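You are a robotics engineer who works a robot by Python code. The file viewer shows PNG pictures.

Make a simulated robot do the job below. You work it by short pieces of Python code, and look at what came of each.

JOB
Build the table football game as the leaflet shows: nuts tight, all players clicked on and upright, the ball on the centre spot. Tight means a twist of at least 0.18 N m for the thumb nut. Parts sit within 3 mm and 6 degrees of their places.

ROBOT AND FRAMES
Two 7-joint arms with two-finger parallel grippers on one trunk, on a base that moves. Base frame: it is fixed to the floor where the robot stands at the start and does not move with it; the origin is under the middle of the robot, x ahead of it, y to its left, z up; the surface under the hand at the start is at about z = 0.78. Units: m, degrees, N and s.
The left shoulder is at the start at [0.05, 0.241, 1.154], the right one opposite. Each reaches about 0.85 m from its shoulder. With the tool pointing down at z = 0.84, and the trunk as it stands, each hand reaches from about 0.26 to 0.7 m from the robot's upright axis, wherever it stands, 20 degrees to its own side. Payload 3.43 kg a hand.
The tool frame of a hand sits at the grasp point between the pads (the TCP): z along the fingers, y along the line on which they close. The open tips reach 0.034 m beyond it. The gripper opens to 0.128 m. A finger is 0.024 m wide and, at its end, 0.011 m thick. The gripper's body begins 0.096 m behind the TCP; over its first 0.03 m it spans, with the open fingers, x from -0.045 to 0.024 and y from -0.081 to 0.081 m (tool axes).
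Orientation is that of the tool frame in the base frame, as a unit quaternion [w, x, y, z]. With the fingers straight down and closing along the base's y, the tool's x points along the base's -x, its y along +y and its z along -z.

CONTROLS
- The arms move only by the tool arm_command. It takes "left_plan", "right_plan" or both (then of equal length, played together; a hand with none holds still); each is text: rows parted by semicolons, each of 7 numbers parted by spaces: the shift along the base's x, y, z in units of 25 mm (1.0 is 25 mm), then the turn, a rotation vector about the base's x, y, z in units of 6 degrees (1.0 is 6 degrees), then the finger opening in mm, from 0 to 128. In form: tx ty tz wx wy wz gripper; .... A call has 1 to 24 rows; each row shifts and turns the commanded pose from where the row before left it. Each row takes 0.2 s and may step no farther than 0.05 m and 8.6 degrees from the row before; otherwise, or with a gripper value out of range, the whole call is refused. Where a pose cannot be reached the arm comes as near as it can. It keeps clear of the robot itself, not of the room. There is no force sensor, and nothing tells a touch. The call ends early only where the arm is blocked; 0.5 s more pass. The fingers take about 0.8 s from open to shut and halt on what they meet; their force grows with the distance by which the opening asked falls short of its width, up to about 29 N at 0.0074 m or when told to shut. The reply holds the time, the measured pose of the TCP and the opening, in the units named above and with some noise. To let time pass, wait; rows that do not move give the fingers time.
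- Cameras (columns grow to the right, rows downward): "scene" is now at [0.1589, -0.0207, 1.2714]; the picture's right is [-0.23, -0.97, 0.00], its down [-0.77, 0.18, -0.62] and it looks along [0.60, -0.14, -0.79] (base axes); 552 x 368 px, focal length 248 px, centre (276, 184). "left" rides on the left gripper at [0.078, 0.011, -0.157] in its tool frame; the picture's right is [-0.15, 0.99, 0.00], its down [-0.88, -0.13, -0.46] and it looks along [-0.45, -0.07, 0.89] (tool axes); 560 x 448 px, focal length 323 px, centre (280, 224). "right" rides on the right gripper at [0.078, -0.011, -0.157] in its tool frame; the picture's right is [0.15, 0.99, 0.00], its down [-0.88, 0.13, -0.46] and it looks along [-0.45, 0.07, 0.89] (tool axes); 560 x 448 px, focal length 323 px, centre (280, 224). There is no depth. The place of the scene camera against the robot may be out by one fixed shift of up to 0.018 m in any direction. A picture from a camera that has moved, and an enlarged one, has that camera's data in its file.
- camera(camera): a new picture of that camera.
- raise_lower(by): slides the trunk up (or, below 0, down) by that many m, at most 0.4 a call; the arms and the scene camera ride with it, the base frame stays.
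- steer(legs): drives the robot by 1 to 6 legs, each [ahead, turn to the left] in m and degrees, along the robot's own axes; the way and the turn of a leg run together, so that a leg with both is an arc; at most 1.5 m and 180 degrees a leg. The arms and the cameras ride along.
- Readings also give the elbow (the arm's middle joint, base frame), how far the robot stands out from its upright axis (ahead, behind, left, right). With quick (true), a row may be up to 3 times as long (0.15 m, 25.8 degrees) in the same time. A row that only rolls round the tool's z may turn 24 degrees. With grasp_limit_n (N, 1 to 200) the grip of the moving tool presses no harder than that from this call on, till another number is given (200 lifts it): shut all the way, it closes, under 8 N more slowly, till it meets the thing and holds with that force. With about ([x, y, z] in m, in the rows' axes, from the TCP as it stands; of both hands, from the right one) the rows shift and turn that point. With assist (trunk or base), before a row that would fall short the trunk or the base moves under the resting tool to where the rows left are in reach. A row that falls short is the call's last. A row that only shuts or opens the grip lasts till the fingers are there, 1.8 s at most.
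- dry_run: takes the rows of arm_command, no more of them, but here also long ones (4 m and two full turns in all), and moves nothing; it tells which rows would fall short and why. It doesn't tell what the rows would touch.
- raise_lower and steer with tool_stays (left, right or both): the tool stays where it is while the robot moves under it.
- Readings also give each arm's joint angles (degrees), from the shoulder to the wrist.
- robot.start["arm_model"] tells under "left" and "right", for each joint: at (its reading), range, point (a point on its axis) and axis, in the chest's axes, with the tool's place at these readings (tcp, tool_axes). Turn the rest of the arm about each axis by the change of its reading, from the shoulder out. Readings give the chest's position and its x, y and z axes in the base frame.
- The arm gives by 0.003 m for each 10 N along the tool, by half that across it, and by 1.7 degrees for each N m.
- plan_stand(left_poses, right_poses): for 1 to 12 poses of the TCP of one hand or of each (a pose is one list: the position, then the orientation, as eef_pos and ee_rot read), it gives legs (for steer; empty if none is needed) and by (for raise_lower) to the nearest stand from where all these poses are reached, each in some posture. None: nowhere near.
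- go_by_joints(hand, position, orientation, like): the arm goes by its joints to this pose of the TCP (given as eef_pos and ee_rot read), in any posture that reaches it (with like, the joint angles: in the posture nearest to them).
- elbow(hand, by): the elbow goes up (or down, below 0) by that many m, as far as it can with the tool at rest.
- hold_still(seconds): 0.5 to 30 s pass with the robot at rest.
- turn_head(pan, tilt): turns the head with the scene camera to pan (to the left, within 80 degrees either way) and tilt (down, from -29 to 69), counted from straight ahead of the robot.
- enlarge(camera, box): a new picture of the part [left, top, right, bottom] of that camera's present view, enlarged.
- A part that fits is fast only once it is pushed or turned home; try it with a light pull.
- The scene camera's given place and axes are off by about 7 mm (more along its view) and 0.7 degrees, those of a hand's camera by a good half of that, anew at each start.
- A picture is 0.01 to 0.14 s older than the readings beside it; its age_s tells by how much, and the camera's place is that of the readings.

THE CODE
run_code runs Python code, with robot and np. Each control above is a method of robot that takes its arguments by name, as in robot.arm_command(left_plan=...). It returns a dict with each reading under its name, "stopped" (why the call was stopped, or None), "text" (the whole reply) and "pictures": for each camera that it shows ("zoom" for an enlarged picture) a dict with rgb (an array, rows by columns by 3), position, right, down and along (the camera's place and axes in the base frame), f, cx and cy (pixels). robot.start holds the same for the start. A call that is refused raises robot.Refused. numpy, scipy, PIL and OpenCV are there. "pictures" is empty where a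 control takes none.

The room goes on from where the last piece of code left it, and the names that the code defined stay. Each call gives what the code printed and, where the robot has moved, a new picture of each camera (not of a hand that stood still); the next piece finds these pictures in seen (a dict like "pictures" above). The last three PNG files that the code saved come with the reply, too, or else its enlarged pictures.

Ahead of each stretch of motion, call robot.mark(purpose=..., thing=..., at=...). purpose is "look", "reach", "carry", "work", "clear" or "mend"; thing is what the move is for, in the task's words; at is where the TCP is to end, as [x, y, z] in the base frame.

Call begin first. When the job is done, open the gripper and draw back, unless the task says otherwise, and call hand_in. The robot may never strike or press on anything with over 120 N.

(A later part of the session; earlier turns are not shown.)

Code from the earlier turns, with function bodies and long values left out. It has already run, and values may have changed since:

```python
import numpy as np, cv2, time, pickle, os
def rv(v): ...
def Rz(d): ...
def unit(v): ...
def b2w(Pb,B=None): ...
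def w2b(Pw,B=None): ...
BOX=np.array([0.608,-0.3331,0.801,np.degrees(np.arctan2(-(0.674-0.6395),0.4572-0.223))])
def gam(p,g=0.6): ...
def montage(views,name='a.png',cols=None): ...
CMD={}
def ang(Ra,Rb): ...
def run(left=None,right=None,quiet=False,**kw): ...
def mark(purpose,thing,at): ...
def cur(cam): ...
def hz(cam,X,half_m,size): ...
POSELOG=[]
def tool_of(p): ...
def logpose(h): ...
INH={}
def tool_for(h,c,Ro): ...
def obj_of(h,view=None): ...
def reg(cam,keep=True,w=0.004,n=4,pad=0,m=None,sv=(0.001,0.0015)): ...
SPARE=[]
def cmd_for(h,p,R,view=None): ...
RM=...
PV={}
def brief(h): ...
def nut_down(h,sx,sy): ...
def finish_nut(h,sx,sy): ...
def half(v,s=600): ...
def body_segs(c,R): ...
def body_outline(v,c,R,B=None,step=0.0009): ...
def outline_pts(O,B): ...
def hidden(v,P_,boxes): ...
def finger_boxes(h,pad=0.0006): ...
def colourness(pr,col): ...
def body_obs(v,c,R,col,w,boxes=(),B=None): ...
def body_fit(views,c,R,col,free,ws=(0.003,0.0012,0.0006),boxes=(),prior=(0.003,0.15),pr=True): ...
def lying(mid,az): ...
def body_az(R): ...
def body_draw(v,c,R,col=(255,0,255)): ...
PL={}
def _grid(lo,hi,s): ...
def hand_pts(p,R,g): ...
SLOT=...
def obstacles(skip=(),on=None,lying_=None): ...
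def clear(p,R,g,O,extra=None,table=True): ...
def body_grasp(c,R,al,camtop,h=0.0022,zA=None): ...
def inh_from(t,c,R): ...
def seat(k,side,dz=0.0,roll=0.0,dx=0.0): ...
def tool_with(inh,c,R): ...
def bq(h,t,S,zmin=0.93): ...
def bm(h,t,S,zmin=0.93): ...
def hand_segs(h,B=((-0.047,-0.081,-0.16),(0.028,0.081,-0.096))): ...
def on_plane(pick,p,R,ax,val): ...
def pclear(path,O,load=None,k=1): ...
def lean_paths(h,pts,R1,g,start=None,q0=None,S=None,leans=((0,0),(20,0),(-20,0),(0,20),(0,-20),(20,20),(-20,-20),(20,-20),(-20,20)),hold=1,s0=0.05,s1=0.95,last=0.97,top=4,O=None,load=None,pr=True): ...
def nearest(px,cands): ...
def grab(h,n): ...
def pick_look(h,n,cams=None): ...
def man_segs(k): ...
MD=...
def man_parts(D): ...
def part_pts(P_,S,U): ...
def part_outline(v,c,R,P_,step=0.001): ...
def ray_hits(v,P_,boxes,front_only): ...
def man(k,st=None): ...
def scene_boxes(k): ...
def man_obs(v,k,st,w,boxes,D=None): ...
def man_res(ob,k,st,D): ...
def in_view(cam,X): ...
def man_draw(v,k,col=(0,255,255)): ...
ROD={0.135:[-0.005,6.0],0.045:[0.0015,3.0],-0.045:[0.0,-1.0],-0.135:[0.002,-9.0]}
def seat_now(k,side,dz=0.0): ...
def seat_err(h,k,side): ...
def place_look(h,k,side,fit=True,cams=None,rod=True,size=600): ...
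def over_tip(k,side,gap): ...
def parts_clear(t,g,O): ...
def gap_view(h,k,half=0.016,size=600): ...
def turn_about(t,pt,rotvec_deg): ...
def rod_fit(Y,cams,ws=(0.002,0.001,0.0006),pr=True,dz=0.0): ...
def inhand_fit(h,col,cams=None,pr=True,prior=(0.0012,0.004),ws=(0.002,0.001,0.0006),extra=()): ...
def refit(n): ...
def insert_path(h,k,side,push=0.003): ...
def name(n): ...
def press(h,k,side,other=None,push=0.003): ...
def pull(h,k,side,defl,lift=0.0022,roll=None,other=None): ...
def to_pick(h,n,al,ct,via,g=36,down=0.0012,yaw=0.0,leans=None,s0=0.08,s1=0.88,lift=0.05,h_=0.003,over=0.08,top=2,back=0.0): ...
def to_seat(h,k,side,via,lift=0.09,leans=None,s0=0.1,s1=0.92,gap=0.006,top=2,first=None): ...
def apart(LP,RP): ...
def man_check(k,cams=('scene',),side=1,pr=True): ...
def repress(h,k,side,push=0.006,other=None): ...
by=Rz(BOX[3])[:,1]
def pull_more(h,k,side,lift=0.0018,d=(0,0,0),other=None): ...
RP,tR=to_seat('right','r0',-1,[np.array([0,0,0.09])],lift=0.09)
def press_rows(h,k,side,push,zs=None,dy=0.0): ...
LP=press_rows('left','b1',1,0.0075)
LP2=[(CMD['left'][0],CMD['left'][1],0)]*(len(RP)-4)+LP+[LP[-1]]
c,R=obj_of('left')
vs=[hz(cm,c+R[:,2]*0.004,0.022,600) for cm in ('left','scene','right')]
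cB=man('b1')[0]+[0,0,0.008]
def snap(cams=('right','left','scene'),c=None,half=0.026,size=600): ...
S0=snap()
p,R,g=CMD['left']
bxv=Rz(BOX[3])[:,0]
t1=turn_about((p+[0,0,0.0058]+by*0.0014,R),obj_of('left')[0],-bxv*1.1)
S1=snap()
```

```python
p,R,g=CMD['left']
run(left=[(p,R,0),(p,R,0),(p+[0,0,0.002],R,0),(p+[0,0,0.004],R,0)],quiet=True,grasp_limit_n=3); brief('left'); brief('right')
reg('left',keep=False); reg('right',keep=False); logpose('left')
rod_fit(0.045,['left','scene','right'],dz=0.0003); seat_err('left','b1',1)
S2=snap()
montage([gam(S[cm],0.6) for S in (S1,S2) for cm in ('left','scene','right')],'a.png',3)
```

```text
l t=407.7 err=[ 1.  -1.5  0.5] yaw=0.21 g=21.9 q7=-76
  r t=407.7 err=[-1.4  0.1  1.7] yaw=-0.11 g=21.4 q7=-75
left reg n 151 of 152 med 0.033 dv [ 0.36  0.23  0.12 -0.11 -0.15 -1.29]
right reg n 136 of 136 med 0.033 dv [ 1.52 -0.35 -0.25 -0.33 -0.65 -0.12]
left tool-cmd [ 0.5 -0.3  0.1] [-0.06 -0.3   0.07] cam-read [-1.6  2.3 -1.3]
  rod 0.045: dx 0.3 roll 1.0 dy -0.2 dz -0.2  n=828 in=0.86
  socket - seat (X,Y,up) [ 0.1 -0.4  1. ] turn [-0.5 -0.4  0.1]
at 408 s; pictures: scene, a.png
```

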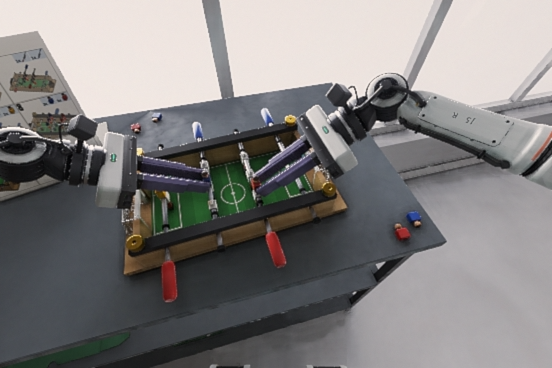

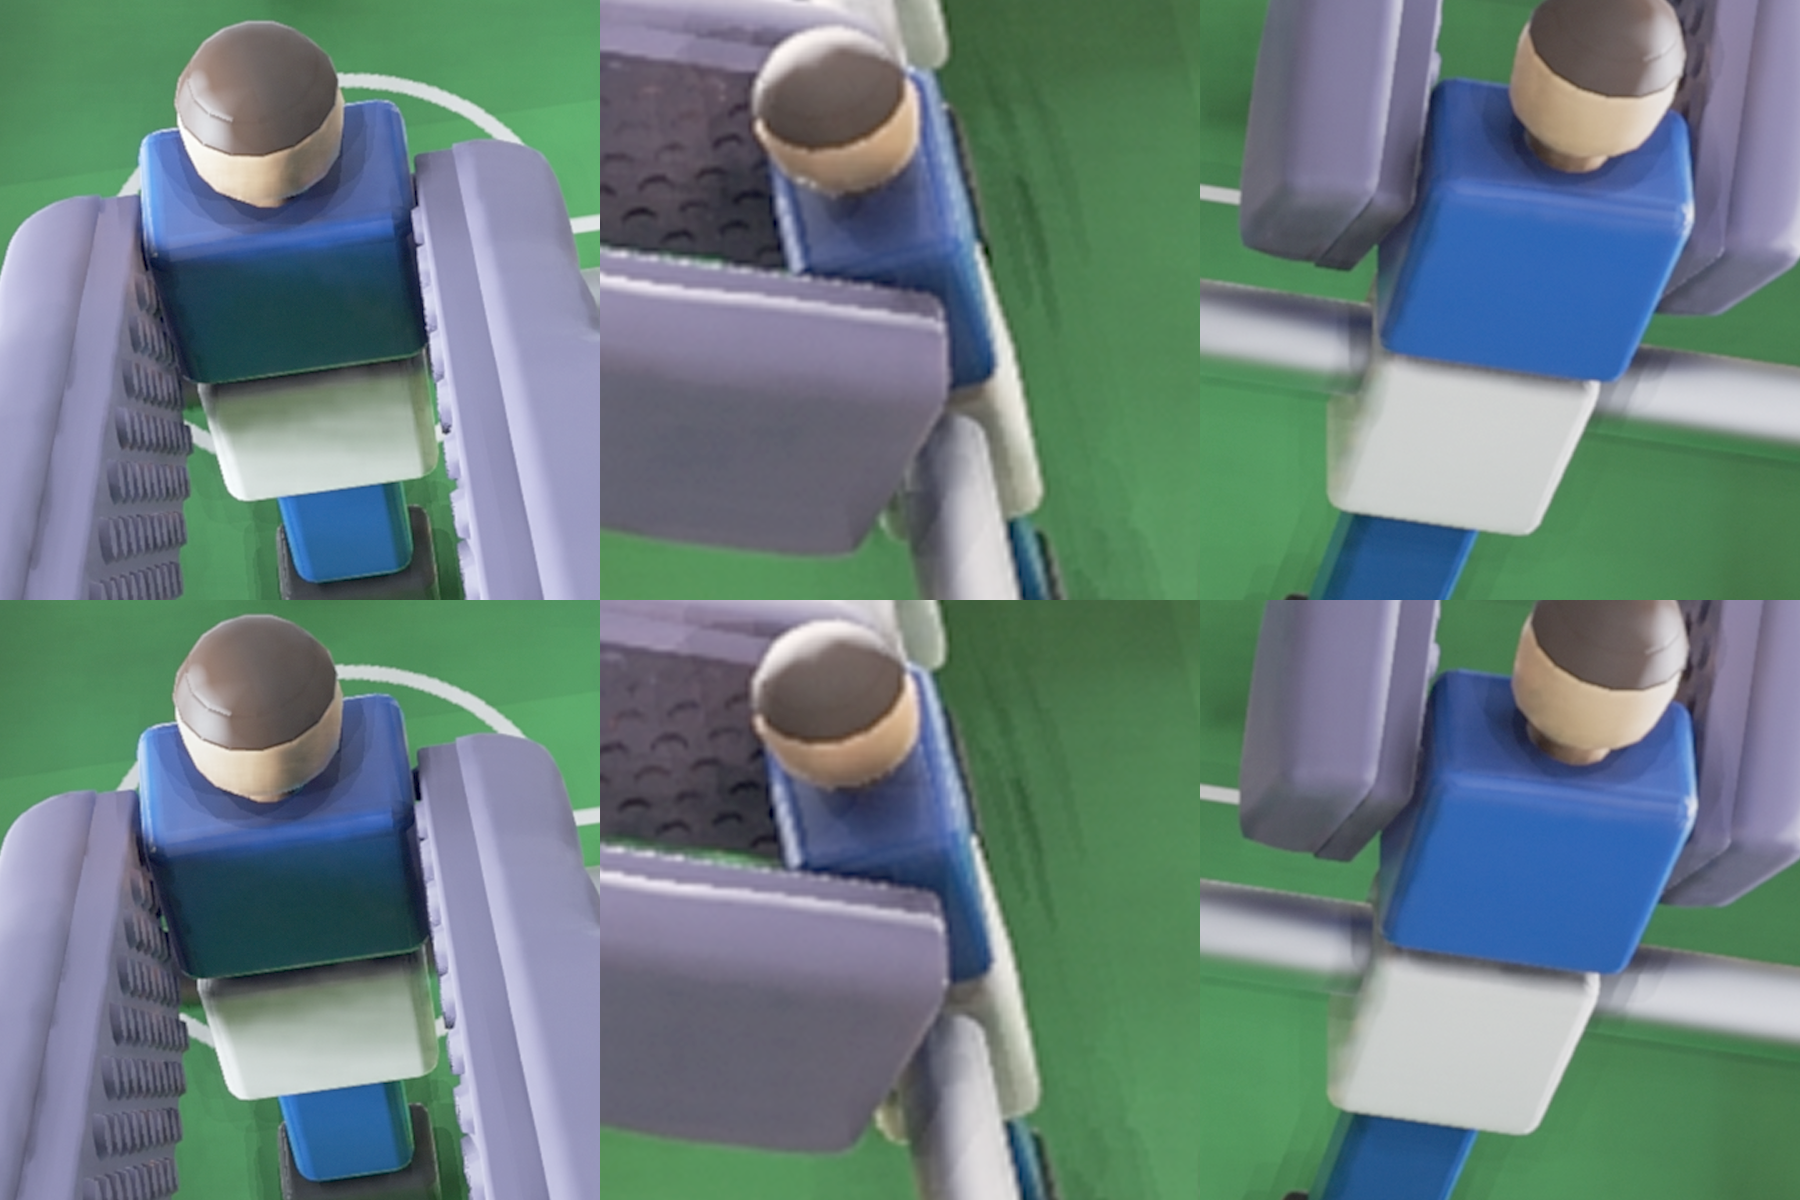

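```python
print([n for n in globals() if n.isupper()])
print(RM, MD if not isinstance(MD,dict) else {k:np.round(v,4) for k,v in MD.items()})
out=[]
for k,cams in (('yk',('right','scene')),('gk',('left','scene'))):
    c,R=seat_now(k,1); out+=[gam(hz(cm,c+R[:,2]*0.004,0.026,800),0.6) for cm in cams]
montage(out,'a.png',2)
```

```text
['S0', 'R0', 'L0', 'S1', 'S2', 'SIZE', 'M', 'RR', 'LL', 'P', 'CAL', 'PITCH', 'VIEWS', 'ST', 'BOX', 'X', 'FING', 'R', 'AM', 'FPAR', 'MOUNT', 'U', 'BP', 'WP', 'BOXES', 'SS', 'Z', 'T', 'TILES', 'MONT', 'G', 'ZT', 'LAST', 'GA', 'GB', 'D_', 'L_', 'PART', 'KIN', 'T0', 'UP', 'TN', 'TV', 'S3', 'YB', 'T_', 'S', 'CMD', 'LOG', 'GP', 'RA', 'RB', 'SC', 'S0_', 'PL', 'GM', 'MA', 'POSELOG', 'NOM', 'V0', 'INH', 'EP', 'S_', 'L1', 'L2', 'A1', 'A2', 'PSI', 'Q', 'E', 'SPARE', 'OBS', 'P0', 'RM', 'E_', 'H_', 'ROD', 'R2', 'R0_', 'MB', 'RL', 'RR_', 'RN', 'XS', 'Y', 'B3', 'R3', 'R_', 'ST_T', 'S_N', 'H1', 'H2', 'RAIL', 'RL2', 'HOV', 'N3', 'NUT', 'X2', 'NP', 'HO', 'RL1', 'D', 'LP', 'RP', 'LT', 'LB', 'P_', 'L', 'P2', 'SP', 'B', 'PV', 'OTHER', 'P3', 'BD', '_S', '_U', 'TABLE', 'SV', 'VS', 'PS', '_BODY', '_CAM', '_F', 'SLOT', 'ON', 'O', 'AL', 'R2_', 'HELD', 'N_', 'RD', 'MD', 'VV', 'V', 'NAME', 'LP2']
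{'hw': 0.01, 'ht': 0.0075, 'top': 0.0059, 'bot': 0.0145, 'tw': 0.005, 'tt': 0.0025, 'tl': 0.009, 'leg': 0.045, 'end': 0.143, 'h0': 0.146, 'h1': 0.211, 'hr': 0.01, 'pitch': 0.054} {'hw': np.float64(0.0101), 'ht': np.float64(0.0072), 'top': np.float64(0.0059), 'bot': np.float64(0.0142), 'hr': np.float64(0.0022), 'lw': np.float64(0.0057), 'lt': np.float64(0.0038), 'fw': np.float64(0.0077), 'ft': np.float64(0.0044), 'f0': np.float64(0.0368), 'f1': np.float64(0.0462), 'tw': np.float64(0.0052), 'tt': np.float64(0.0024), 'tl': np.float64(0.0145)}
at 408 s; pictures: a.png
```

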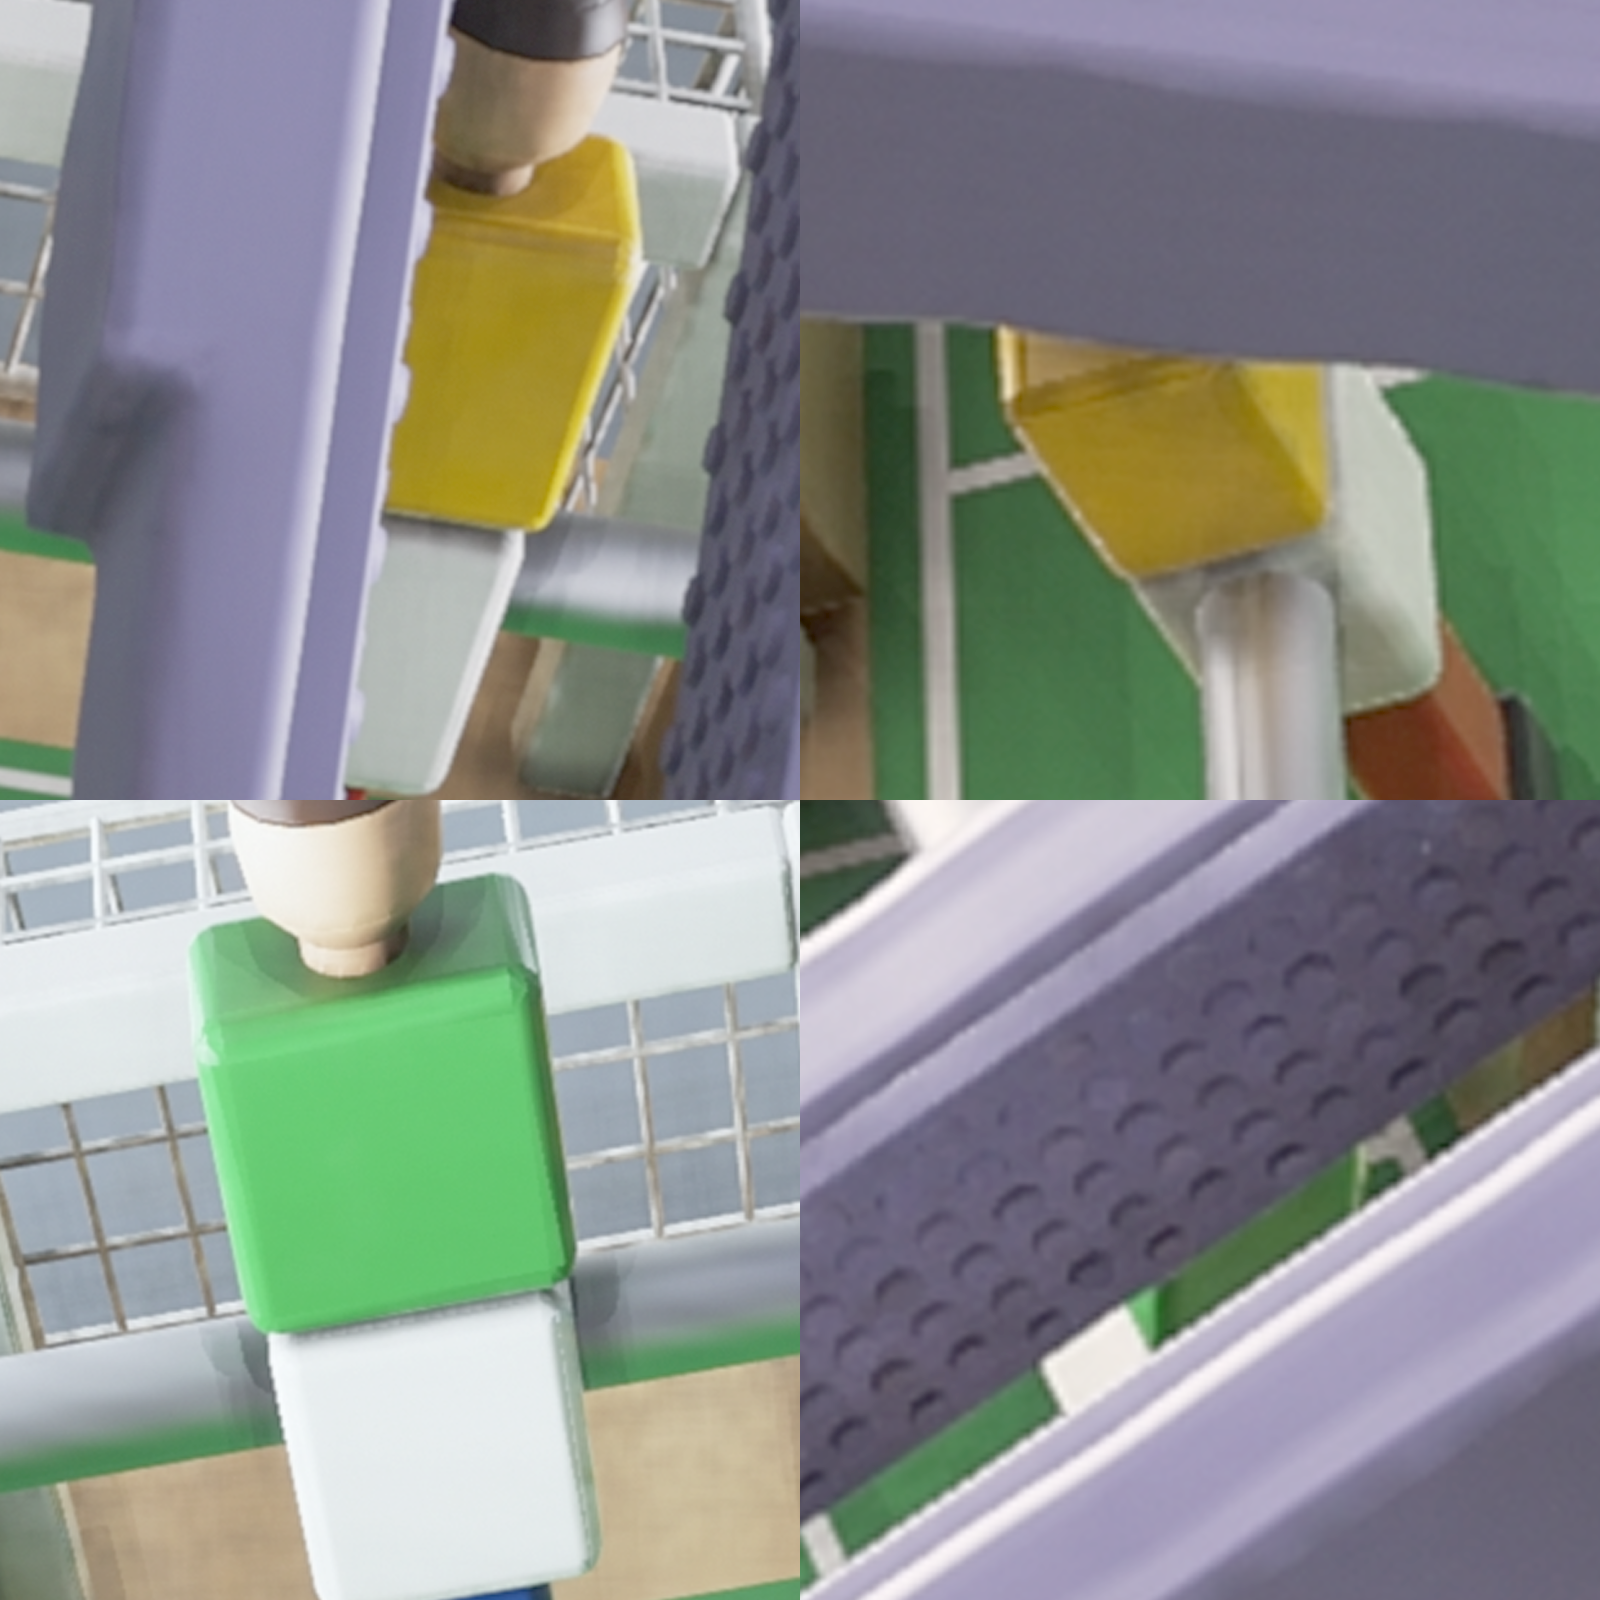

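```python
def desc(x):
    if isinstance(x,np.ndarray): return ('arr',x.shape)
    if isinstance(x,dict): return ('dict',list(x.keys())[:20])
    if isinstance(x,(list,tuple)): return ('list',len(x),desc(x[0]) if len(x) else None)
    return type(x).__name__
for n in ('TILES','MONT','PV','VIEWS','SV','VS','PS','LOG','POSELOG','V0','L0'): print(n,desc(globals()[n]))
import os; print([f for f in os.listdir('.') if f.endswith('.png')])
for x in POSELOG[-26:]: print([np.round(a*1000,1) if isinstance(a,np.ndarray) and a.size==3 and np.abs(a).max()<0.05 else (a if not isinstance(a,np.ndarray) else np.round(a,2).tolist() if a.size<8 else '.') for a in x] if isinstance(x,(list,tuple)) else desc(x))
```

```text
002])}, [76.5, 69.8, -103.2, 106.7, -38.5, 29.0, -79.4], (array([ 0.6187, -0.2566,  0.8686]), array([[-0.0805, -0.9893, -0.1214],
       [-0.5419,  0.1457, -0.8277],
       [ 0.8366, -0.0009, -0.5479]]), 0), [0.13, -0.21, -26.97, 1.16]]
['left', {'position': array([ 0.6203, -0.1693,  1.025 ]), 'right': array([-0.967 ,  0.2225, -0.124 ]), 'down': array([ 0.2547,  0.8366, -0.485 ]), 'along': array([-0.0041, -0.5006, -0.8657]), 'f': 322.6, 'cx': 280.0, 'cy': 224.0, 'age_s': 0.048, 'cam': 'left', 'chestR': array([[ 0.8913,  0.4535, -0.0009],
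       [-0.4535,  0.8913,  0.0005],
       [ 0.001 ,  0.    ,  1.    ]]), 'Tleft': (array([ 0.6187, -0.258 ,  0.8749]), array([[-0.0814, -0.9895, -0.1193],
       [-0.5417,  0.1444, -0.8281],
       [ 0.8366, -0.0027, -0.5477]]), 0.0212), 'Tright': (array([ 0.4943, -0.6537,  0.8169]), array([[ 0.7753,  0.3858, -0.5   ],
       [ 0.3249, -0.9226, -0.208 ],
       [-0.5416, -0.0012, -0.8406]]), 0.0214), 't': 399.9, 'raw': (array([ 0.6203, -0.1689,  1.0243]), array([[-0.967 ,  0.2547, -0.0041],
       [ 0.2225,  0.8366, -0.5006],
       [-0.124 , -0.485 , -0.8657]])), 'R0': array([[-0.967 ,  0.2547, -0.0042],
       [ 0.2224,  0.8363, -0.5011],
       [-0.1241, -0.4855, -0.8654]]), 'dv': array([ 0.0003,  0.0006,  0.0006, -0.0033,  0.0003, -0.0003])}, [77.5, 69.5, -104.0, 106.9, -39.9, 28.9, -77.5], (array([ 0.6184, -0.2585,  0.8685]), array([[-0.0823, -0.9893, -0.1202],
       [-0.5534,  0.1457, -0.8201],
       [ 0.8288, -0.0009, -0.5595]]), 0), [0.13, -0.21, -26.97, 1.16]]
['left', {'position': array([ 0.6201, -0.1715,  1.0274]), 'right': array([-0.9675,  0.222 , -0.1212]), 'down': array([ 0.2529,  0.8421, -0.4763]), 'along': array([-0.0037, -0.4916, -0.8709]), 'f': 322.6, 'cx': 280.0, 'cy': 224.0, 'age_s': 0.035, 'cam': 'left', 'chestR': array([[ 0.8912,  0.4536,  0.    ],
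       [-0.4536,  0.8912,  0.0001],
       [ 0.    , -0.0001,  1.    ]]), 'Tleft': (array([ 0.619 , -0.2592,  0.8763]), array([[-0.0789, -0.9898, -0.1188],
       [-0.5514,  0.1426, -0.8219],
       [ 0.8305,  0.0007, -0.5571]]), 0.0212), 'Tright': (array([ 0.4949, -0.6539,  0.8166]), array([[ 0.7753,  0.3858, -0.5   ],
       [ 0.3249, -0.9226, -0.208 ],
       [-0.5416, -0.0012, -0.8406]]), 0.0214), 't': 400.6, 'raw': (array([ 0.6194, -0.1702,  1.0266]), array([[-0.9675,  0.2529, -0.0037],
       [ 0.222 ,  0.8421, -0.4915],
       [-0.1212, -0.4764, -0.8709]])), 'R0': array([[-0.9676,  0.2526, -0.0042],
       [ 0.222 ,  0.8421, -0.4916],
       [-0.1206, -0.4766, -0.8708]]), 'dv': array([ 0.0005, -0.0003,  0.0002, -0.0003,  0.0005, -0.0013])}, [78.7, 69.5, -104.8, 107.4, -41.5, 28.7, -75.3], (array([ 0.6179, -0.2584,  0.875 ]), array([[-0.0823, -0.9893, -0.1202],
       [-0.5534,  0.1457, -0.8201],
       [ 0.8288, -0.0009, -0.5595]]), 0), [0.13, -0.21, -26.98, 1.16]]
['left', {'position': array([ 0.6198, -0.1726,  1.0305]), 'right': array([-0.9674,  0.2228, -0.1202]), 'down': array([ 0.2531,  0.8421, -0.4762]), 'along': array([-0.0049, -0.4911, -0.8711]), 'f': 322.6, 'cx': 280.0, 'cy': 224.0, 'age_s': 0.025, 'cam': 'left', 'chestR': array([[ 0.8912,  0.4536,  0.    ],
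       [-0.4536,  0.8912,  0.    ],
       [ 0.    ,  0.    ,  1.    ]]), 'Tleft': (array([ 0.6167, -0.2596,  0.8793]), array([[-0.0808, -0.9893, -0.1213],
       [-0.5522,  0.1458, -0.8209],
       [ 0.8298,  0.0007, -0.5581]]), 0.0212), 'Tright': (array([ 0.4948, -0.6541,  0.8167]), array([[ 0.7753,  0.3858, -0.5   ],
       [ 0.3249, -0.9226, -0.208 ],
       [-0.5416, -0.0012, -0.8406]]), 0.0214), 't': 401.3, 'raw': (array([ 0.6208, -0.1718,  1.0297]), array([[-0.9674,  0.2531, -0.0049],
       [ 0.2228,  0.8421, -0.4911],
       [-0.1202, -0.4762, -0.8711]])), 'R0': array([[-0.9672,  0.2541, -0.0055],
       [ 0.224 ,  0.842 , -0.4908],
       [-0.12  , -0.476 , -0.8712]]), 'dv': array([ 0.0006,  0.0007, -0.0004, -0.0014, -0.0001, -0.001 ])}, [79.2, 69.6, -104.9, 107.6, -41.8, 29.0, -74.8], (array([ 0.618 , -0.2579,  0.8768]), array([[-0.0823, -0.9893, -0.1202],
       [-0.5534,  0.1457, -0.8201],
       [ 0.8288, -0.0009, -0.5595]]), 0), [0.13, -0.21, -26.98, 1.16]]
['left', {'position': array([ 0.6203, -0.1731,  1.0276]), 'right': array([-0.9649,  0.2302, -0.1262]), 'down': array([ 0.2626,  0.843 , -0.4695]), 'along': array([-0.0016, -0.4862, -0.8738]), 'f': 322.6, 'cx': 280.0, 'cy': 224.0, 'age_s': 0.036, 'cam': 'left', 'chestR': array([[ 0.8912,  0.4536, -0.0012],
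       [-0.4536,  0.8912,  0.0005],
       [ 0.0013,  0.0001,  1.    ]]), 'Tleft': (array([ 0.6199, -0.2592,  0.8756]), array([[-0.0893, -0.9887, -0.1207],
       [-0.5551,  0.15  , -0.8182],
       [ 0.827 , -0.006 , -0.5622]]), 0.0212), 'Tright': (array([ 0.5398, -0.3983,  0.8912]), array([[ 0.08  ,  0.9882,  0.1303],
       [ 0.5366, -0.1529,  0.8299],
       [ 0.84  ,  0.0035, -0.5425]]), 0.0214), 't': 406.1, 'raw': (array([ 0.6195, -0.1726,  1.0274]), array([[-0.9649,  0.2626, -0.0016],
       [ 0.2302,  0.843 , -0.4862],
       [-0.1263, -0.4695, -0.8739]])), 'R0': array([[-0.965 ,  0.2623, -0.0018],
       [ 0.23  ,  0.8428, -0.4867],
       [-0.1262, -0.47  , -0.8736]]), 'dv': array([ 0.    ,  0.0001,  0.0003, -0.0002,  0.0004, -0.0009])}, [80.8, 68.9, -107.0, 107.1, -40.9, 28.8, -75.9], (array([ 0.6182, -0.2592,  0.8674]), array([[-0.0878, -0.9886, -0.1223],
       [-0.5696,  0.1505, -0.808 ],
       [ 0.8172, -0.0013, -0.5764]]), 0), [0.13, -0.2, -26.98, 1.16]]
['left', {'position': array([ 0.6209, -0.1703,  1.0264]), 'right': array([-0.966 ,  0.2263, -0.125 ]), 'down': array([ 0.2585,  0.8379, -0.4807]), 'along': array([-0.004 , -0.4967, -0.868 ]), 'f': 322.6, 'cx': 280.0, 'cy': 224.0, 'age_s': 0.017, 'cam': 'left', 'chestR': array([[ 0.8911,  0.4537, -0.0002],
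       [-0.4537,  0.8911,  0.    ],
       [ 0.0002,  0.0001,  1.    ]]), 'Tleft': (array([ 0.6193, -0.2589,  0.8752]), array([[-0.0844, -0.9891, -0.1204],
       [-0.5487,  0.147 , -0.823 ],
       [ 0.8317, -0.0034, -0.5552]]), 0.0212), 'Tright': (array([ 0.5402, -0.3988,  0.891 ]), array([[ 0.0806,  0.9884,  0.1291],
       [ 0.5355, -0.1522,  0.8307],
       [ 0.8407,  0.0022, -0.5415]]), 0.0214), 't': 406.7, 'raw': (array([ 0.621 , -0.1686,  1.0261]), array([[-0.966 ,  0.2585, -0.004 ],
       [ 0.2263,  0.8379, -0.4967],
       [-0.125 , -0.4807, -0.8679]])), 'R0': array([[-0.9661,  0.2581, -0.0039],
       [ 0.2261,  0.8387, -0.4954],
       [-0.1246, -0.4795, -0.8687]]), 'dv': array([-0.0001,  0.    ,  0.0004, -0.0009,  0.0003, -0.0017])}, [79.8, 69.4, -106.1, 107.1, -39.7, 28.9, -77.3], (array([ 0.6185, -0.2574,  0.8726]), array([[-0.0854, -0.9886, -0.1239],
       [-0.554 ,  0.1505, -0.8188],
       [ 0.8281, -0.0013, -0.5606]]), 0), [0.13, -0.21, -26.98, 1.16]]
['left', {'position': array([ 0.6197, -0.1719,  1.0286]), 'right': array([-0.9652,  0.2285, -0.1273]), 'down': array([ 0.2616,  0.8414, -0.4728]), 'along': array([-0.001 , -0.4897, -0.8719]), 'f': 322.6, 'cx': 280.0, 'cy': 224.0, 'age_s': 0.029, 'cam': 'left', 'chestR': array([[ 0.8912,  0.4536,  0.    ],
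       [-0.4536,  0.8912,  0.    ],
       [ 0.    ,  0.    ,  1.    ]]), 'Tleft': (array([ 0.6195, -0.2589,  0.8771]), array([[-0.0874, -0.9891, -0.1182],
       [-0.5543,  0.1468, -0.8193],
       [ 0.8277, -0.0061, -0.5611]]), 0.0219), 'Tright': (array([ 0.5396, -0.3983,  0.8903]), array([[ 0.0806,  0.9884,  0.1291],
       [ 0.5355, -0.1522,  0.8307],
       [ 0.8407,  0.0022, -0.5415]]), 0.0214), 't': 407.7, 'raw': (array([ 0.6189, -0.1707,  1.028 ]), array([[-0.9652,  0.2616, -0.001 ],
       [ 0.2285,  0.8414, -0.4897],
       [-0.1273, -0.4728, -0.8719]])), 'R0': array([[-0.9655,  0.2605, -0.0007],
       [ 0.2275,  0.8421, -0.489 ],
       [-0.1268, -0.4723, -0.8723]]), 'dv': array([ 0.0004,  0.0002,  0.0001, -0.0001, -0.0001, -0.0013])}, [80.7, 69.4, -106.8, 107.5, -41.0, 28.7, -75.8], (array([ 0.6185, -0.2574,  0.8766]), array([[-0.0854, -0.9886, -0.1239],
       [-0.554 ,  0.1505, -0.8188],
       [ 0.8281, -0.0013, -0.5606]]), 0), [0.13, -0.21, -26.98, 1.16]]
at 408 s; pictures: none, as the robot has not moved
```

```python
for x in POSELOG[-24:]:
    h,v=x[0],x[1]; pos,Rt=tool_of(v); Rc=v['chestR']; fw=unit(Rc[:,0]*[1,1,0]); lf=np.array([-fw[1],fw[0],0])
    print(h[0],v['t'],'tool-cmd',np.round((pos-x[3][0])*1000,1),'box',np.round(w2b(pos)*1000),'tilt mrad',round(Rc[2,0]*1000,2),round(Rc[2,1]*1000,2),'g',v['T'+h][2])
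for n in ('TILES','MONT','VIEWS','LOG'): print(n,str(desc(globals()[n]))[:200])
print(list(PV.keys())[:40]); print([f for f in os.listdir('.') if f.endswith('.png')][:30])
```

```text
l 274.2 tool-cmd [1.  0.5 1.2] box [ 77. 698.  17.] tilt mrad 0.1 0.1 g 0.0363
l 277.1 tool-cmd [1.1 0.6 1. ] box [ 77. 699.  17.] tilt mrad -0.2 0.0 g 0.0245
r 308.7 tool-cmd [ 0.9 -1.  -1.5] box [ 107. -173.  114.] tilt mrad -0.3 0.1 g 0.0245
r 309.5 tool-cmd [ 1.1 -0.9 -1.4] box [ 107. -173.  114.] tilt mrad -0.3 0.1 g 0.0247
l 324.8 tool-cmd [-1.8  0.1  1.2] box [ 24. 315.  43.] tilt mrad -0.1 0.0 g 0.0364
l 326.3 tool-cmd [-0.1  0.   1.9] box [ 26. 315.  21.] tilt mrad 0.3 -0.2 g 0.0364
l 329.0 tool-cmd [-0.   0.   2.3] box [ 26. 315.  21.] tilt mrad 0.3 0.0 g 0.0212
r 360.5 tool-cmd [-0.4  0.8 -2.3] box [-107. -174.  112.] tilt mrad 0.1 0.1 g 0.0246
l 363.8 tool-cmd [ 0.6 -0.5  0.6] box [-26. 246. 190.] tilt mrad -0.1 0.2 g 0.0212
r 363.8 tool-cmd [0. 0. 0.] box [-174. -261.  154.] tilt mrad -0.1 0.2 g 0.0354
r 367.0 tool-cmd [-1.6 -0.5 -0.1] box [-130. -302.   21.] tilt mrad 0.0 0.0 g 0.0354
r 373.9 tool-cmd [-0.7 -0.8  0.7] box [ -6. 104.  76.] tilt mrad 0.3 0.2 g 0.0213
r 374.7 tool-cmd [-0.5 -1.2 -2.9] box [  0. 104.  79.] tilt mrad -0.1 0.0 g 0.0213
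r 383.7 tool-cmd [-3.1  0.2  2.3] box [ -74. -278.   24.] tilt mrad 0.0 0.0 g 0.0363
r 390.1 tool-cmd [-0.1 -0.1  3.8] box [   3. -164.   75.] tilt mrad 0.5 0.0 g 0.0215
r 395.9 tool-cmd [-2.3  0.1  0.4] box [ -63. -335.   21.] tilt mrad 0.0 0.0 g 0.0364
l 397.5 tool-cmd [-0.  -0.6  4.3] box [ 3. 76. 79.] tilt mrad 0.4 0.1 g 0.0212
l 399.3 tool-cmd [0.3 0.3 6.2] box [ 0. 76. 79.] tilt mrad 0.6 0.0 g 0.0212
l 399.9 tool-cmd [0.5 1.2 6.5] box [ 0. 75. 79.] tilt mrad 1.0 0.0 g 0.0212
l 400.6 tool-cmd [0.9 0.1 0.7] box [ 0. 74. 80.] tilt mrad 0.0 -0.1 g 0.0212
l 401.3 tool-cmd [ 0.5 -0.4  1.5] box [-0. 74. 82.] tilt mrad 0.0 0.0 g 0.0212
l 406.1 tool-cmd [0.8 0.6 8.2] box [ 0. 74. 79.] tilt mrad 1.3 0.1 g 0.0212
l 406.7 tool-cmd [ 0.6 -0.2  2.9] box [ 0. 75. 79.] tilt mrad 0.2 0.1 g 0.0212
l 407.7 tool-cmd [ 0.5 -0.3  0.1] box [ 0. 75. 80.] tilt mrad 0.0 0.0 g 0.0219
TILES ('list', 0, None)
MONT ('dict', ['a', 'b', 'c'])
VIEWS ('list', 17, ('dict', ['position', 'right', 'down', 'along', 'f', 'cx', 'cy', 'age_s', 'cam', 'chestR', 't', 'Tleft', 'Tright', 'R0', 'ep', 'lines', 'bp', 'dv', 'wp', 'raw']))
LOG ('list', 174, ('dict', ['stopped', 't', 'left_eef_pos', 'left_ee_rot', 'left_grip_width', 'left_joint angles', 'left_elbow', 'right_eef_pos', 'right_ee_rot', 'right_grip_width', 'right_joint angles', 
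['far_L', 'near_R', 'near_R2', 'ball_L']
['a.png', 'c.png', 'z.png', 'b.png']
at 408 s; pictures: none, as the robot has not moved
```

```python
from scipy.ndimage import map_coordinates, gaussian_filter1d
def projv(v,X):
    d=np.atleast_2d(X)-v['position']; z=d@v['along']; return np.stack([v['cx']+v['f']*(d@v['right'])/z,v['cy']+v['f']*(d@v['down'])/z],1)
def faceH(v,k,roll=None,xs=np.linspace(-0.005,0.005,21),plot=None):
    Y=SLOT[k][1]; old=list(ROD[Y])
    if roll is not None: ROD[Y][1]=roll
    c,R=man(k); ROD[Y]=old; d=R.T@(v['position']-c); s=np.sign(d[1]); e=np.arctan2(d[2],abs(d[1]))
    zs=np.arange(-0.019,0.012,0.00004); im=v['rgb'].astype(float); prof=0
    for x in xs:
        uv=projv(v,c+(R@np.stack([np.full_like(zs,x),np.full_like(zs,s*0.0072),zs])).T)
        prof=prof+np.stack([map_coordinates(im[...,i],[uv[:,1]-0.0,uv[:,0]-0.0],order=1) for i in range(3)],1)
    prof/=len(xs); out=[]
    ch=prof/prof.sum(1,keepdims=True); 
    for z0,sig in ((0.0075,ch),(-0.013,prof)):
        g=np.linalg.norm(gaussian_filter1d(sig,3,axis=0,order=1),axis=1)*(np.abs(zs-z0)<0.003); i=g.argmax(); w=g[i-8:i+9]**2; out.append((zs[i-8:i+9]*w).sum()/w.sum()*1000)
    return round(np.degrees(e),1),round(out[0],2),round(out[1],2),round(out[0]-out[1],2)
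print(SPARE if not isinstance(SPARE,dict) else list(SPARE))
rod_fit(0.135,('right','scene'))
print('green left',faceH(hz('left',man('gk')[0],0.026,800),'gk'))
print('yellow right',faceH(hz('right',man('yk')[0],0.026,800),'yk',xs=np.linspace(0.002,0.006,11)))
for nm,S,rl in (('pressed',S0,3.4),('eased',S1,0.6),('lifted',S2,1.0)):
    a=faceH(S['left'],'b1',rl); b=faceH(S['right'],'b1',rl); print(nm,a,b)
```

```text
5374, 356.3453])), (('a', 1, 1.0), array([656.2755, 340.3551])), (('a', 1, 1.0), array([655.8042, 324.1344])), (('a', 1, 1.0), array([655.5418, 307.8044])), (('a', 1, 1.0), array([655.2518, 291.2916])), (('b', 0, 1.0), array([1392.0576,  440.4267])), (('b', 0, 1.0), array([1371.6995,  435.4958])), (('b', 0, 1.0), array([1008.2623,  347.0633])), (('b', 0, 1.0), array([994.7929, 344.1859])), (('b', 0, 1.0), array([746.1217, 283.7371])), (('b', 0, 1.0), array([736.5988, 281.2712])), (('c', 1, 1.0), array([746.6967, 712.1743])), (('c', 1, 1.0), array([746.8502, 698.6677])), (('c', 1, 1.0), array([747.0258, 685.0352])), (('c', 1, 1.0), array([747.1477, 671.235 ])), (('c', 1, 1.0), array([747.3082, 657.3135])), (('c', 1, 1.0), array([747.4392, 643.2334])), (('c', 1, 1.0), array([747.5805, 629.013 ])), (('c', 1, 1.0), array([747.765 , 614.6654])), (('c', 1, 1.0), array([747.9219, 600.1539])), (('c', 1, 1.0), array([748.0135, 585.4596])), (('c', 1, 1.0), array([748.1279, 570.6219])), (('c', 1, 1.0), array([748.3049, 555.6549])), (('c', 1, 1.0), array([748.5267, 540.5467])), (('c', 1, 1.0), array([748.7523, 525.2762])), (('c', 1, 1.0), array([748.9182, 509.8149])), (('c', 1, 1.0), array([749.0038, 494.1542])), (('c', 1, 1.0), array([749.0724, 478.3184])), (('c', 1, 1.0), array([749.2393, 462.3478])), (('c', 1, 1.0), array([749.5067, 446.2373])), (('d', 0, 1.0), array([740.818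 , 425.2571])), (('d', 0, 1.0), array([731.7885, 422.141 ])), (('d', 0, 1.0), array([722.8759, 419.068 ])), (('d', 0, 1.0), array([714.0779, 416.0121])), (('d', 0, 1.0), array([705.3924, 413.0109])), (('d', 0, 1.0), array([696.8175, 410.0858])), (('d', 0, 1.0), array([688.3503, 407.1248])), (('d', 0, 1.0), array([679.9894, 404.2258])), (('d', 0, 1.0), array([671.7321, 401.3326])), (('d', 0, 1.0), array([1554.9099,  707.3846])), (('d', 0, 1.0), array([1532.3672,  699.1443])), (('d', 0, 1.0), array([1510.1603,  691.4705])), (('d', 0, 1.0), array([1488.4096,  683.9243])), (('d', 0, 1.0), array([1467.0884,  676.5466])), (('d', 0, 1.0), array([1446.191 ,  669.3078])), (('d', 0, 1.0), array([1425.6943,  662.2441])), (('b', 0, -1.0), array([1388.3593, 1242.2433])), (('b', 0, -1.0), array([1371.5092, 1231.6284])), (('b', 0, -1.0), array([1354.9527, 1221.1353])), (('b', 0, -1.0), array([899.0063, 930.4014])), (('b', 0, -1.0), array([889.2887, 924.2194])), (('b', 0, -1.0), array([879.6951, 918.0772])), (('b', 0, -1.0), array([870.2166, 912.077 ])), (('b', 0, -1.0), array([860.8632, 906.0163])), (('b', 0, -1.0), array([851.6085, 900.3166])), (('b', 0, -1.0), array([842.4973, 894.1058])), (('b', 0, -1.0), array([833.4637, 888.6156])), (('b', 0, -1.0), array([824.5512, 882.9511])), (('b', 0, -1.0), array([815.7461, 877.3423])), (('b', 0, -1.0), array([807.0468, 871.7749])), (('b', 0, -1.0), array([798.4493, 866.3072])), (('b', 0, -1.0), array([789.9534, 860.8911])), (('b', 0, -1.0), array([781.5573, 855.527 ])), (('b', 0, -1.0), array([773.2589, 850.2149])), (('b', 0, -1.0), array([765.0554, 845.0177])), (('b', 0, -1.0), array([756.9474, 839.8223])), (('b', 0, -1.0), array([748.9316, 834.7098])), (('b', 0, -1.0), array([741.0067, 829.6743])), (('b', 0, -1.0), array([733.1718, 824.6453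])), (('b', 0, -1.0), array([725.4246, 819.7529])), (('b', 0, -1.0), array([717.7642, 814.8424])), (('b', 0, -1.0), array([710.1889, 809.9979])), (('b', 0, -1.0), array([702.6974, 805.2422])), (('b', 0, -1.0), array([695.2881, 800.5022])), (('b', 0, -1.0), array([687.9596, 795.7983])), (('b', 0, -1.0), array([680.7111, 791.1866])), (('b', 0, -1.0), array([673.5416, 786.6546])), (('c', 1, -1.0), array([1304.3445, 1000.0484])), (('c', 1, -1.0), array([1308.505 ,  983.0336])), (('c', 1, -1.0), array([1312.7265,  965.7766])), (('c', 1, -1.0), array([1317.008,  948.271])), (('c', 1, -1.0), array([1321.3501,  930.511 ])), (('c', 1, -1.0), array([1325.7591,  912.4936])), (('c', 1, -1.0), array([1330.2375,  894.2135])), (('c', 1, -1.0), array([1334.7669,  875.6553])), (('c', 1, -1.0), array([1339.383 ,  856.8291])), (('c', 1, -1.0), array([1344.0537,  837.7131])), (('c', 1, -1.0), array([1348.7957,  818.3078])), (('c', 1, -1.0), array([1353.6155,  798.6087])), (('c', 1, -1.0), array([1358.5099,  778.6068])), (('c', 1, -1.0), array([1363.486 ,  758.2972])), (('c', 1, -1.0), array([1368.5364,  737.6689])), (('c', 1, -1.0), array([1373.665 ,  716.7152])), (('c', 1, -1.0), array([1378.8486,  695.4191])), (('c', 1, -1.0), array([1384.1539,  673.7968])), (('d', 0, -1.0), array([738.4446, 720.7757])), (('d', 0, -1.0), array([730.3212, 716.227 ])), (('d', 0, -1.0), array([722.2927, 711.7366])), (('d', 0, -1.0), array([714.3574, 707.2773])), (('d', 0, -1.0), array([706.5136, 702.8859])), (('d', 0, -1.0), array([698.7597, 698.5255])), (('d', 0, -1.0), array([691.0945, 694.2628])), (('d', 0, -1.0), array([683.5162, 690.0199])), (('d', 0, -1.0), array([676.0235, 685.8362])), (('d', 0, -1.0), array([1448.6613, 1118.5392])), (('d', 0, -1.0), array([1430.1136, 1108.154 ])), (('d', 0, -1.0), array([1411.8993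, 1097.9261])), (('d', 0, -1.0), array([1393.9871, 1087.9258])), (('d', 0, -1.0), array([1376.3943, 1078.0636])), (('d', 0, -1.0), array([1359.0964, 1068.3917])), (('d', 0, -1.0), array([1342.1008, 1058.8515])), (('z', 1, 0.0), array([982.1923, 799.4036])), (('z', 1, 0.0), array([985.418 , 768.2465])), (('z', 1, 0.0), array([987.1478, 752.4286])), (('z', 1, 0.0), array([988.6603, 736.3011])), (('z', 1, 0.0), array([990.3696, 720.0637])), (('z', 1, 0.0), array([995.4029, 670.0344])), (('z', 1, 0.0), array([997.2364, 652.9903])), (('z', 1, 0.0), array([998.9448, 635.6673])), (('z', 1, 0.0), array([1000.6688,  618.1234])), (('z', 1, 0.0), array([1004.3393,  582.4241])), (('z', 1, 0.0), array([1006.2296,  564.2352])), (('z', 1, 0.0), array([1008.1024,  545.7937])), (('z', 1, 0.0), array([1009.9773,  527.1029])), (('z', 1, 0.0), array([1011.8637,  508.162 ])), (('z', 1, 0.0), array([1013.7793,  488.9723])), (('z', 1, 0.0), array([1015.7281,  469.5295])), (('z', 1, 0.0), array([1017.6973,  449.8244])), (('z', 1, 0.0), array([1019.7737,  429.8769])), (('z', 1, 0.0), array([1021.8333,  409.644 ])), (('z', 1, 0.0), array([1023.9333,  389.1367])), (('r', 2, 0), array([989.9055, 600.5121])), (('r', 2, 0), array([978.3419, 600.2812])), (('r', 2, 0), array([967.3907, 603.0203])), (('r', 2, 0), array([957.4276, 608.6895])), (('r', 2, 0), array([948.6422, 616.7785])), (('r', 2, 0), array([941.2595, 627.0685])), (('r', 2, 0), array([935.5907, 639.388 ])), (('r', 2, 0), array([931.7716, 653.2685])), (('r', 2, 0), array([929.5601, 668.0807])), (('r', 2, 0), array([929.404 , 683.6575])), (('r', 2, 0), array([930.908 , 699.4334])), (('r', 2, 0), array([934.2597, 715.0423])), (('r', 2, 0), array([939.3678, 730.0014])), (('r', 2, 0), array([945.8821, 744.0295])), (('r', 2, 0), array([953.7603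, 756.714 ])), (('r', 2, 0), array([962.7911, 767.732 ])), (('r', 2, 0), array([972.7606, 776.7432])), (('r', 2, 0), array([1060.5325,  711.1147])), (('r', 2, 0), array([1059.4538,  693.9423])), (('r', 2, 0), array([1056.2032,  676.7007])), (('r', 2, 0), array([1050.7398,  660.0866])), (('r', 2, 0), array([1043.4725,  644.6218])), (('r', 2, 0), array([1034.6715,  630.7444])), (('r', 2, 0), array([1024.4798,  619.1476])), (('r', 2, 0), array([1013.3529,  610.1363]))], 'ep': 1}]
  rod 0.135: dx 1.4 roll -0.2 dy -0.3 dz -0.1  n=115 in=0.83
green left (np.float64(30.7), np.float64(6.6), np.float64(-13.49), np.float64(20.09))
yellow right (np.float64(32.9), np.float64(7.15), np.float64(-15.92), np.float64(23.07))
pressed (np.float64(54.5), np.float64(9.22), np.float64(-11.52), np.float64(20.75)) (np.float64(46.4), np.float64(5.8), np.float64(-14.15), np.float64(19.94))
eased (np.float64(56.4), np.float64(8.44), np.float64(-11.4), np.float64(19.84)) (np.float64(43.6), np.float64(6.55), np.float64(-13.57), np.float64(20.12))
lifted (np.float64(56.8), np.float64(9.98), np.float64(-10.51), np.float64(20.49)) (np.float64(44.0), np.float64(7.42), np.float64(-13.76), np.float64(21.18))
at 408 s; pictures: 2235_zoom.png, 2236_zoom.png, 2237_zoom.png
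```

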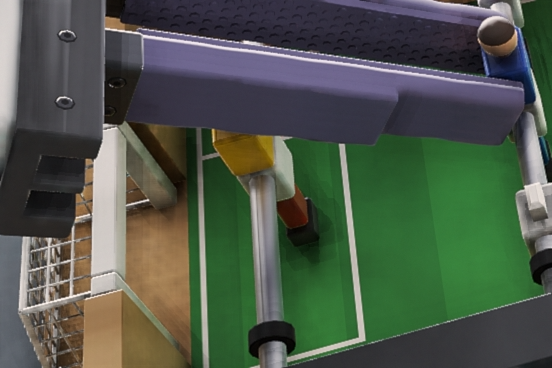

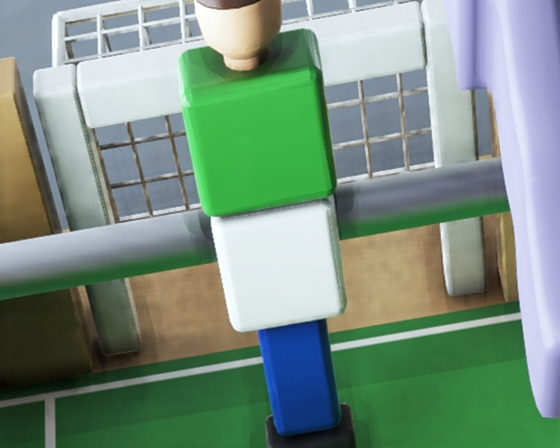

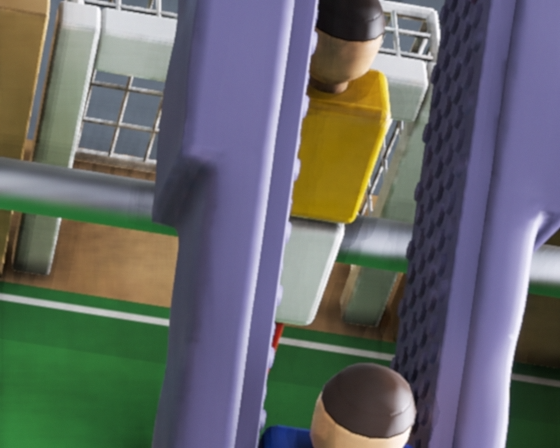

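```python
def gauge(): 
    v=cur('left'); return round(v['chestR'][2,0]*1000,2)
def flush(k,S,h='left'):
    a=faceH(S['left'],k); b=faceH(S['right'],k); ta,tb=np.tan(np.radians([a[0],b[0]])); y=(b[3]-a[3])/(ta+tb); print(f'  H {a[3]} {b[3]} -> Y {y:.2f} height {a[3]+ta*y:.2f} (flush 20.05)')
p,R,g=CMD['left']; mark('work',name('blue1'),p-[0,0,0.007])
run(left=[(p,R,0),(p-[0,0,0.0025],R,0),(p-[0,0,0.005],R,0),(p-[0,0,0.007],R,0)],quiet=True,grasp_limit_n=9); brief('left')
reg('left',keep=False); reg('right',keep=False); logpose('left'); print('gauge',gauge())
inhand_fit('left','b',['left','scene','right']); print(np.round(INH['left'][0]*1000,1)); rod_fit(0.045,['left','scene','right']); seat_err('left','b1',1)
S3_=snap(); flush('b1',S3_)
montage([gam(S3_[cm],0.6) for cm in ('left','scene','right')],'a.png',3)
```

```text
l t=408.7 err=[ 0.4 -1.7  5. ] yaw=0.02 g=21.8 q7=-77
left reg n 149 of 150 med 0.036 dv [ 0.01  0.27  1.76  0.51  0.56 -0.17]
right reg n 137 of 137 med 0.031 dv [ 1.53 -0.28 -0.25 -0.52 -0.96 -0.03]
left tool-cmd [ 0.4 -0.3  5.8] [-0.54 -0.25  0.04] cam-read [-0.2  2.4 -2.1]
gauge 0.7
  fit n=[72, 77, 88] in=0.94 d=[ 0.  -0.1 -0. ] +-[0.1 0.1 0.4]
[-2.4  0.  38.8]
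  rod 0.045: dx 0.3 roll 1.9 dy -0.2 dz -0.3  n=839 in=0.87
  socket - seat (X,Y,up) [ 0.  -0.5  0.1] turn [-1.9 -0.4  0. ]
  H 20.3 20.3 -> Y 0.00 height 20.30 (flush 20.05)
at 409 s; pictures: scene, a.png
```

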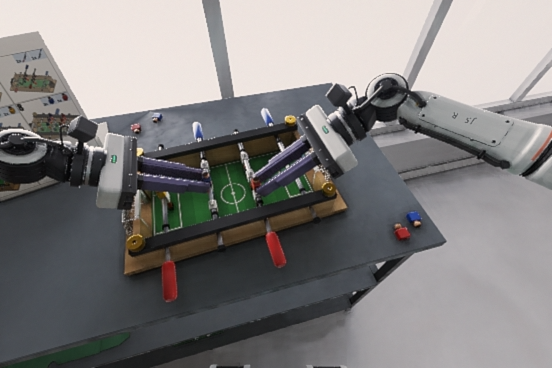

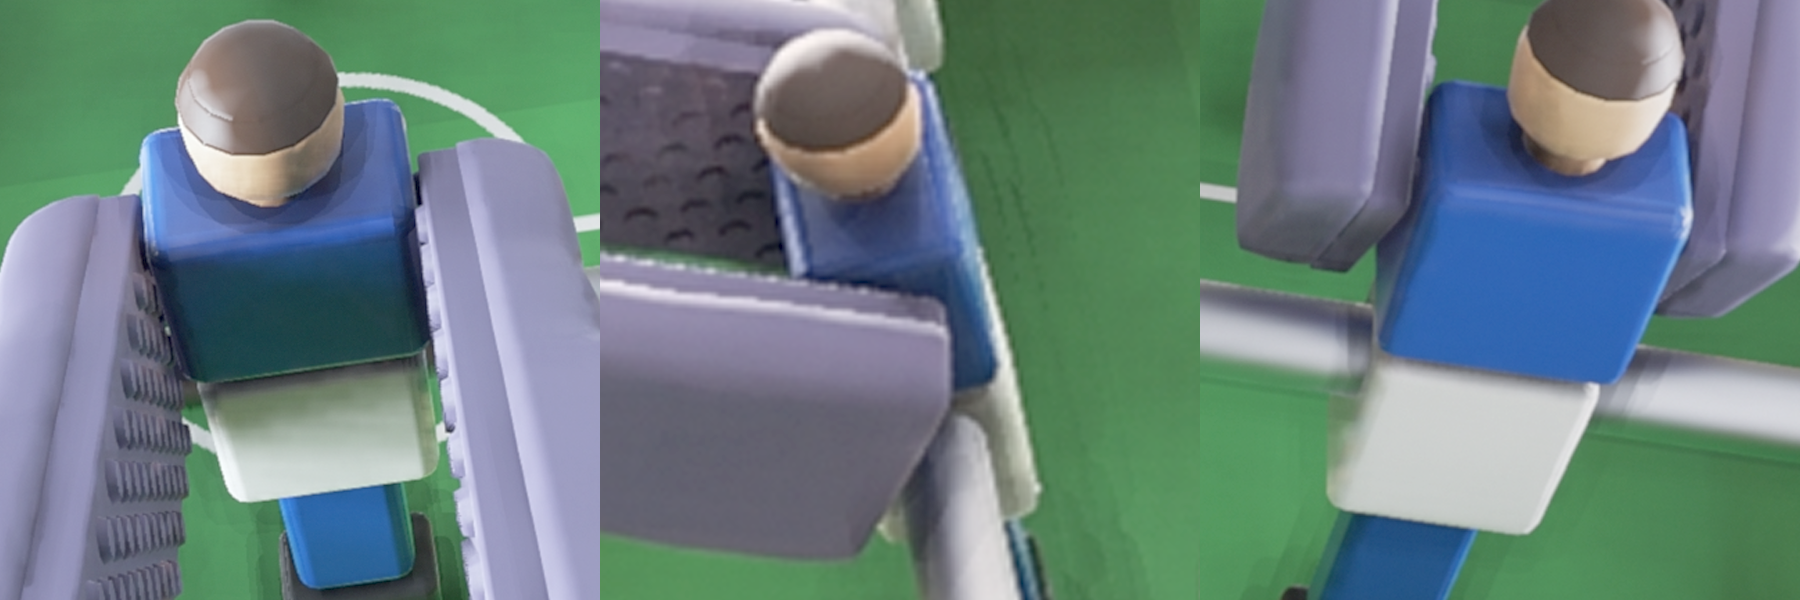

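```python
e=place_look('right','r0',-1); logpose('right')
```

```text
right reg n 137 of 137 med 0.032 dv [ 1.54 -0.29 -0.26 -0.49 -0.95 -0.  ]
left reg n 149 of 150 med 0.037 dv [ 0.01  0.28  1.76  0.51  0.53 -0.17]
  fit n=[80, 68, 97] in=0.96 d=[ 0.3 -0.8  0. ] +-[0.1 0.1 0.4]
  inh [-0.9  0.  37.2]
  rod -0.045: dx -1.7 roll -0.7 dy 0.3 dz -0.2  n=1023 in=0.87
  socket - seat (X,Y,up) [-0.4 -0.7 17.6] turn [ 0.8 -0.2 -0.1]
right tool-cmd [-0.5  0.1  1.9] [-0.01 -0.16 -0.14] cam-read [-0.8  0.2  0.3]
at 409 s; pictures: a.png
```

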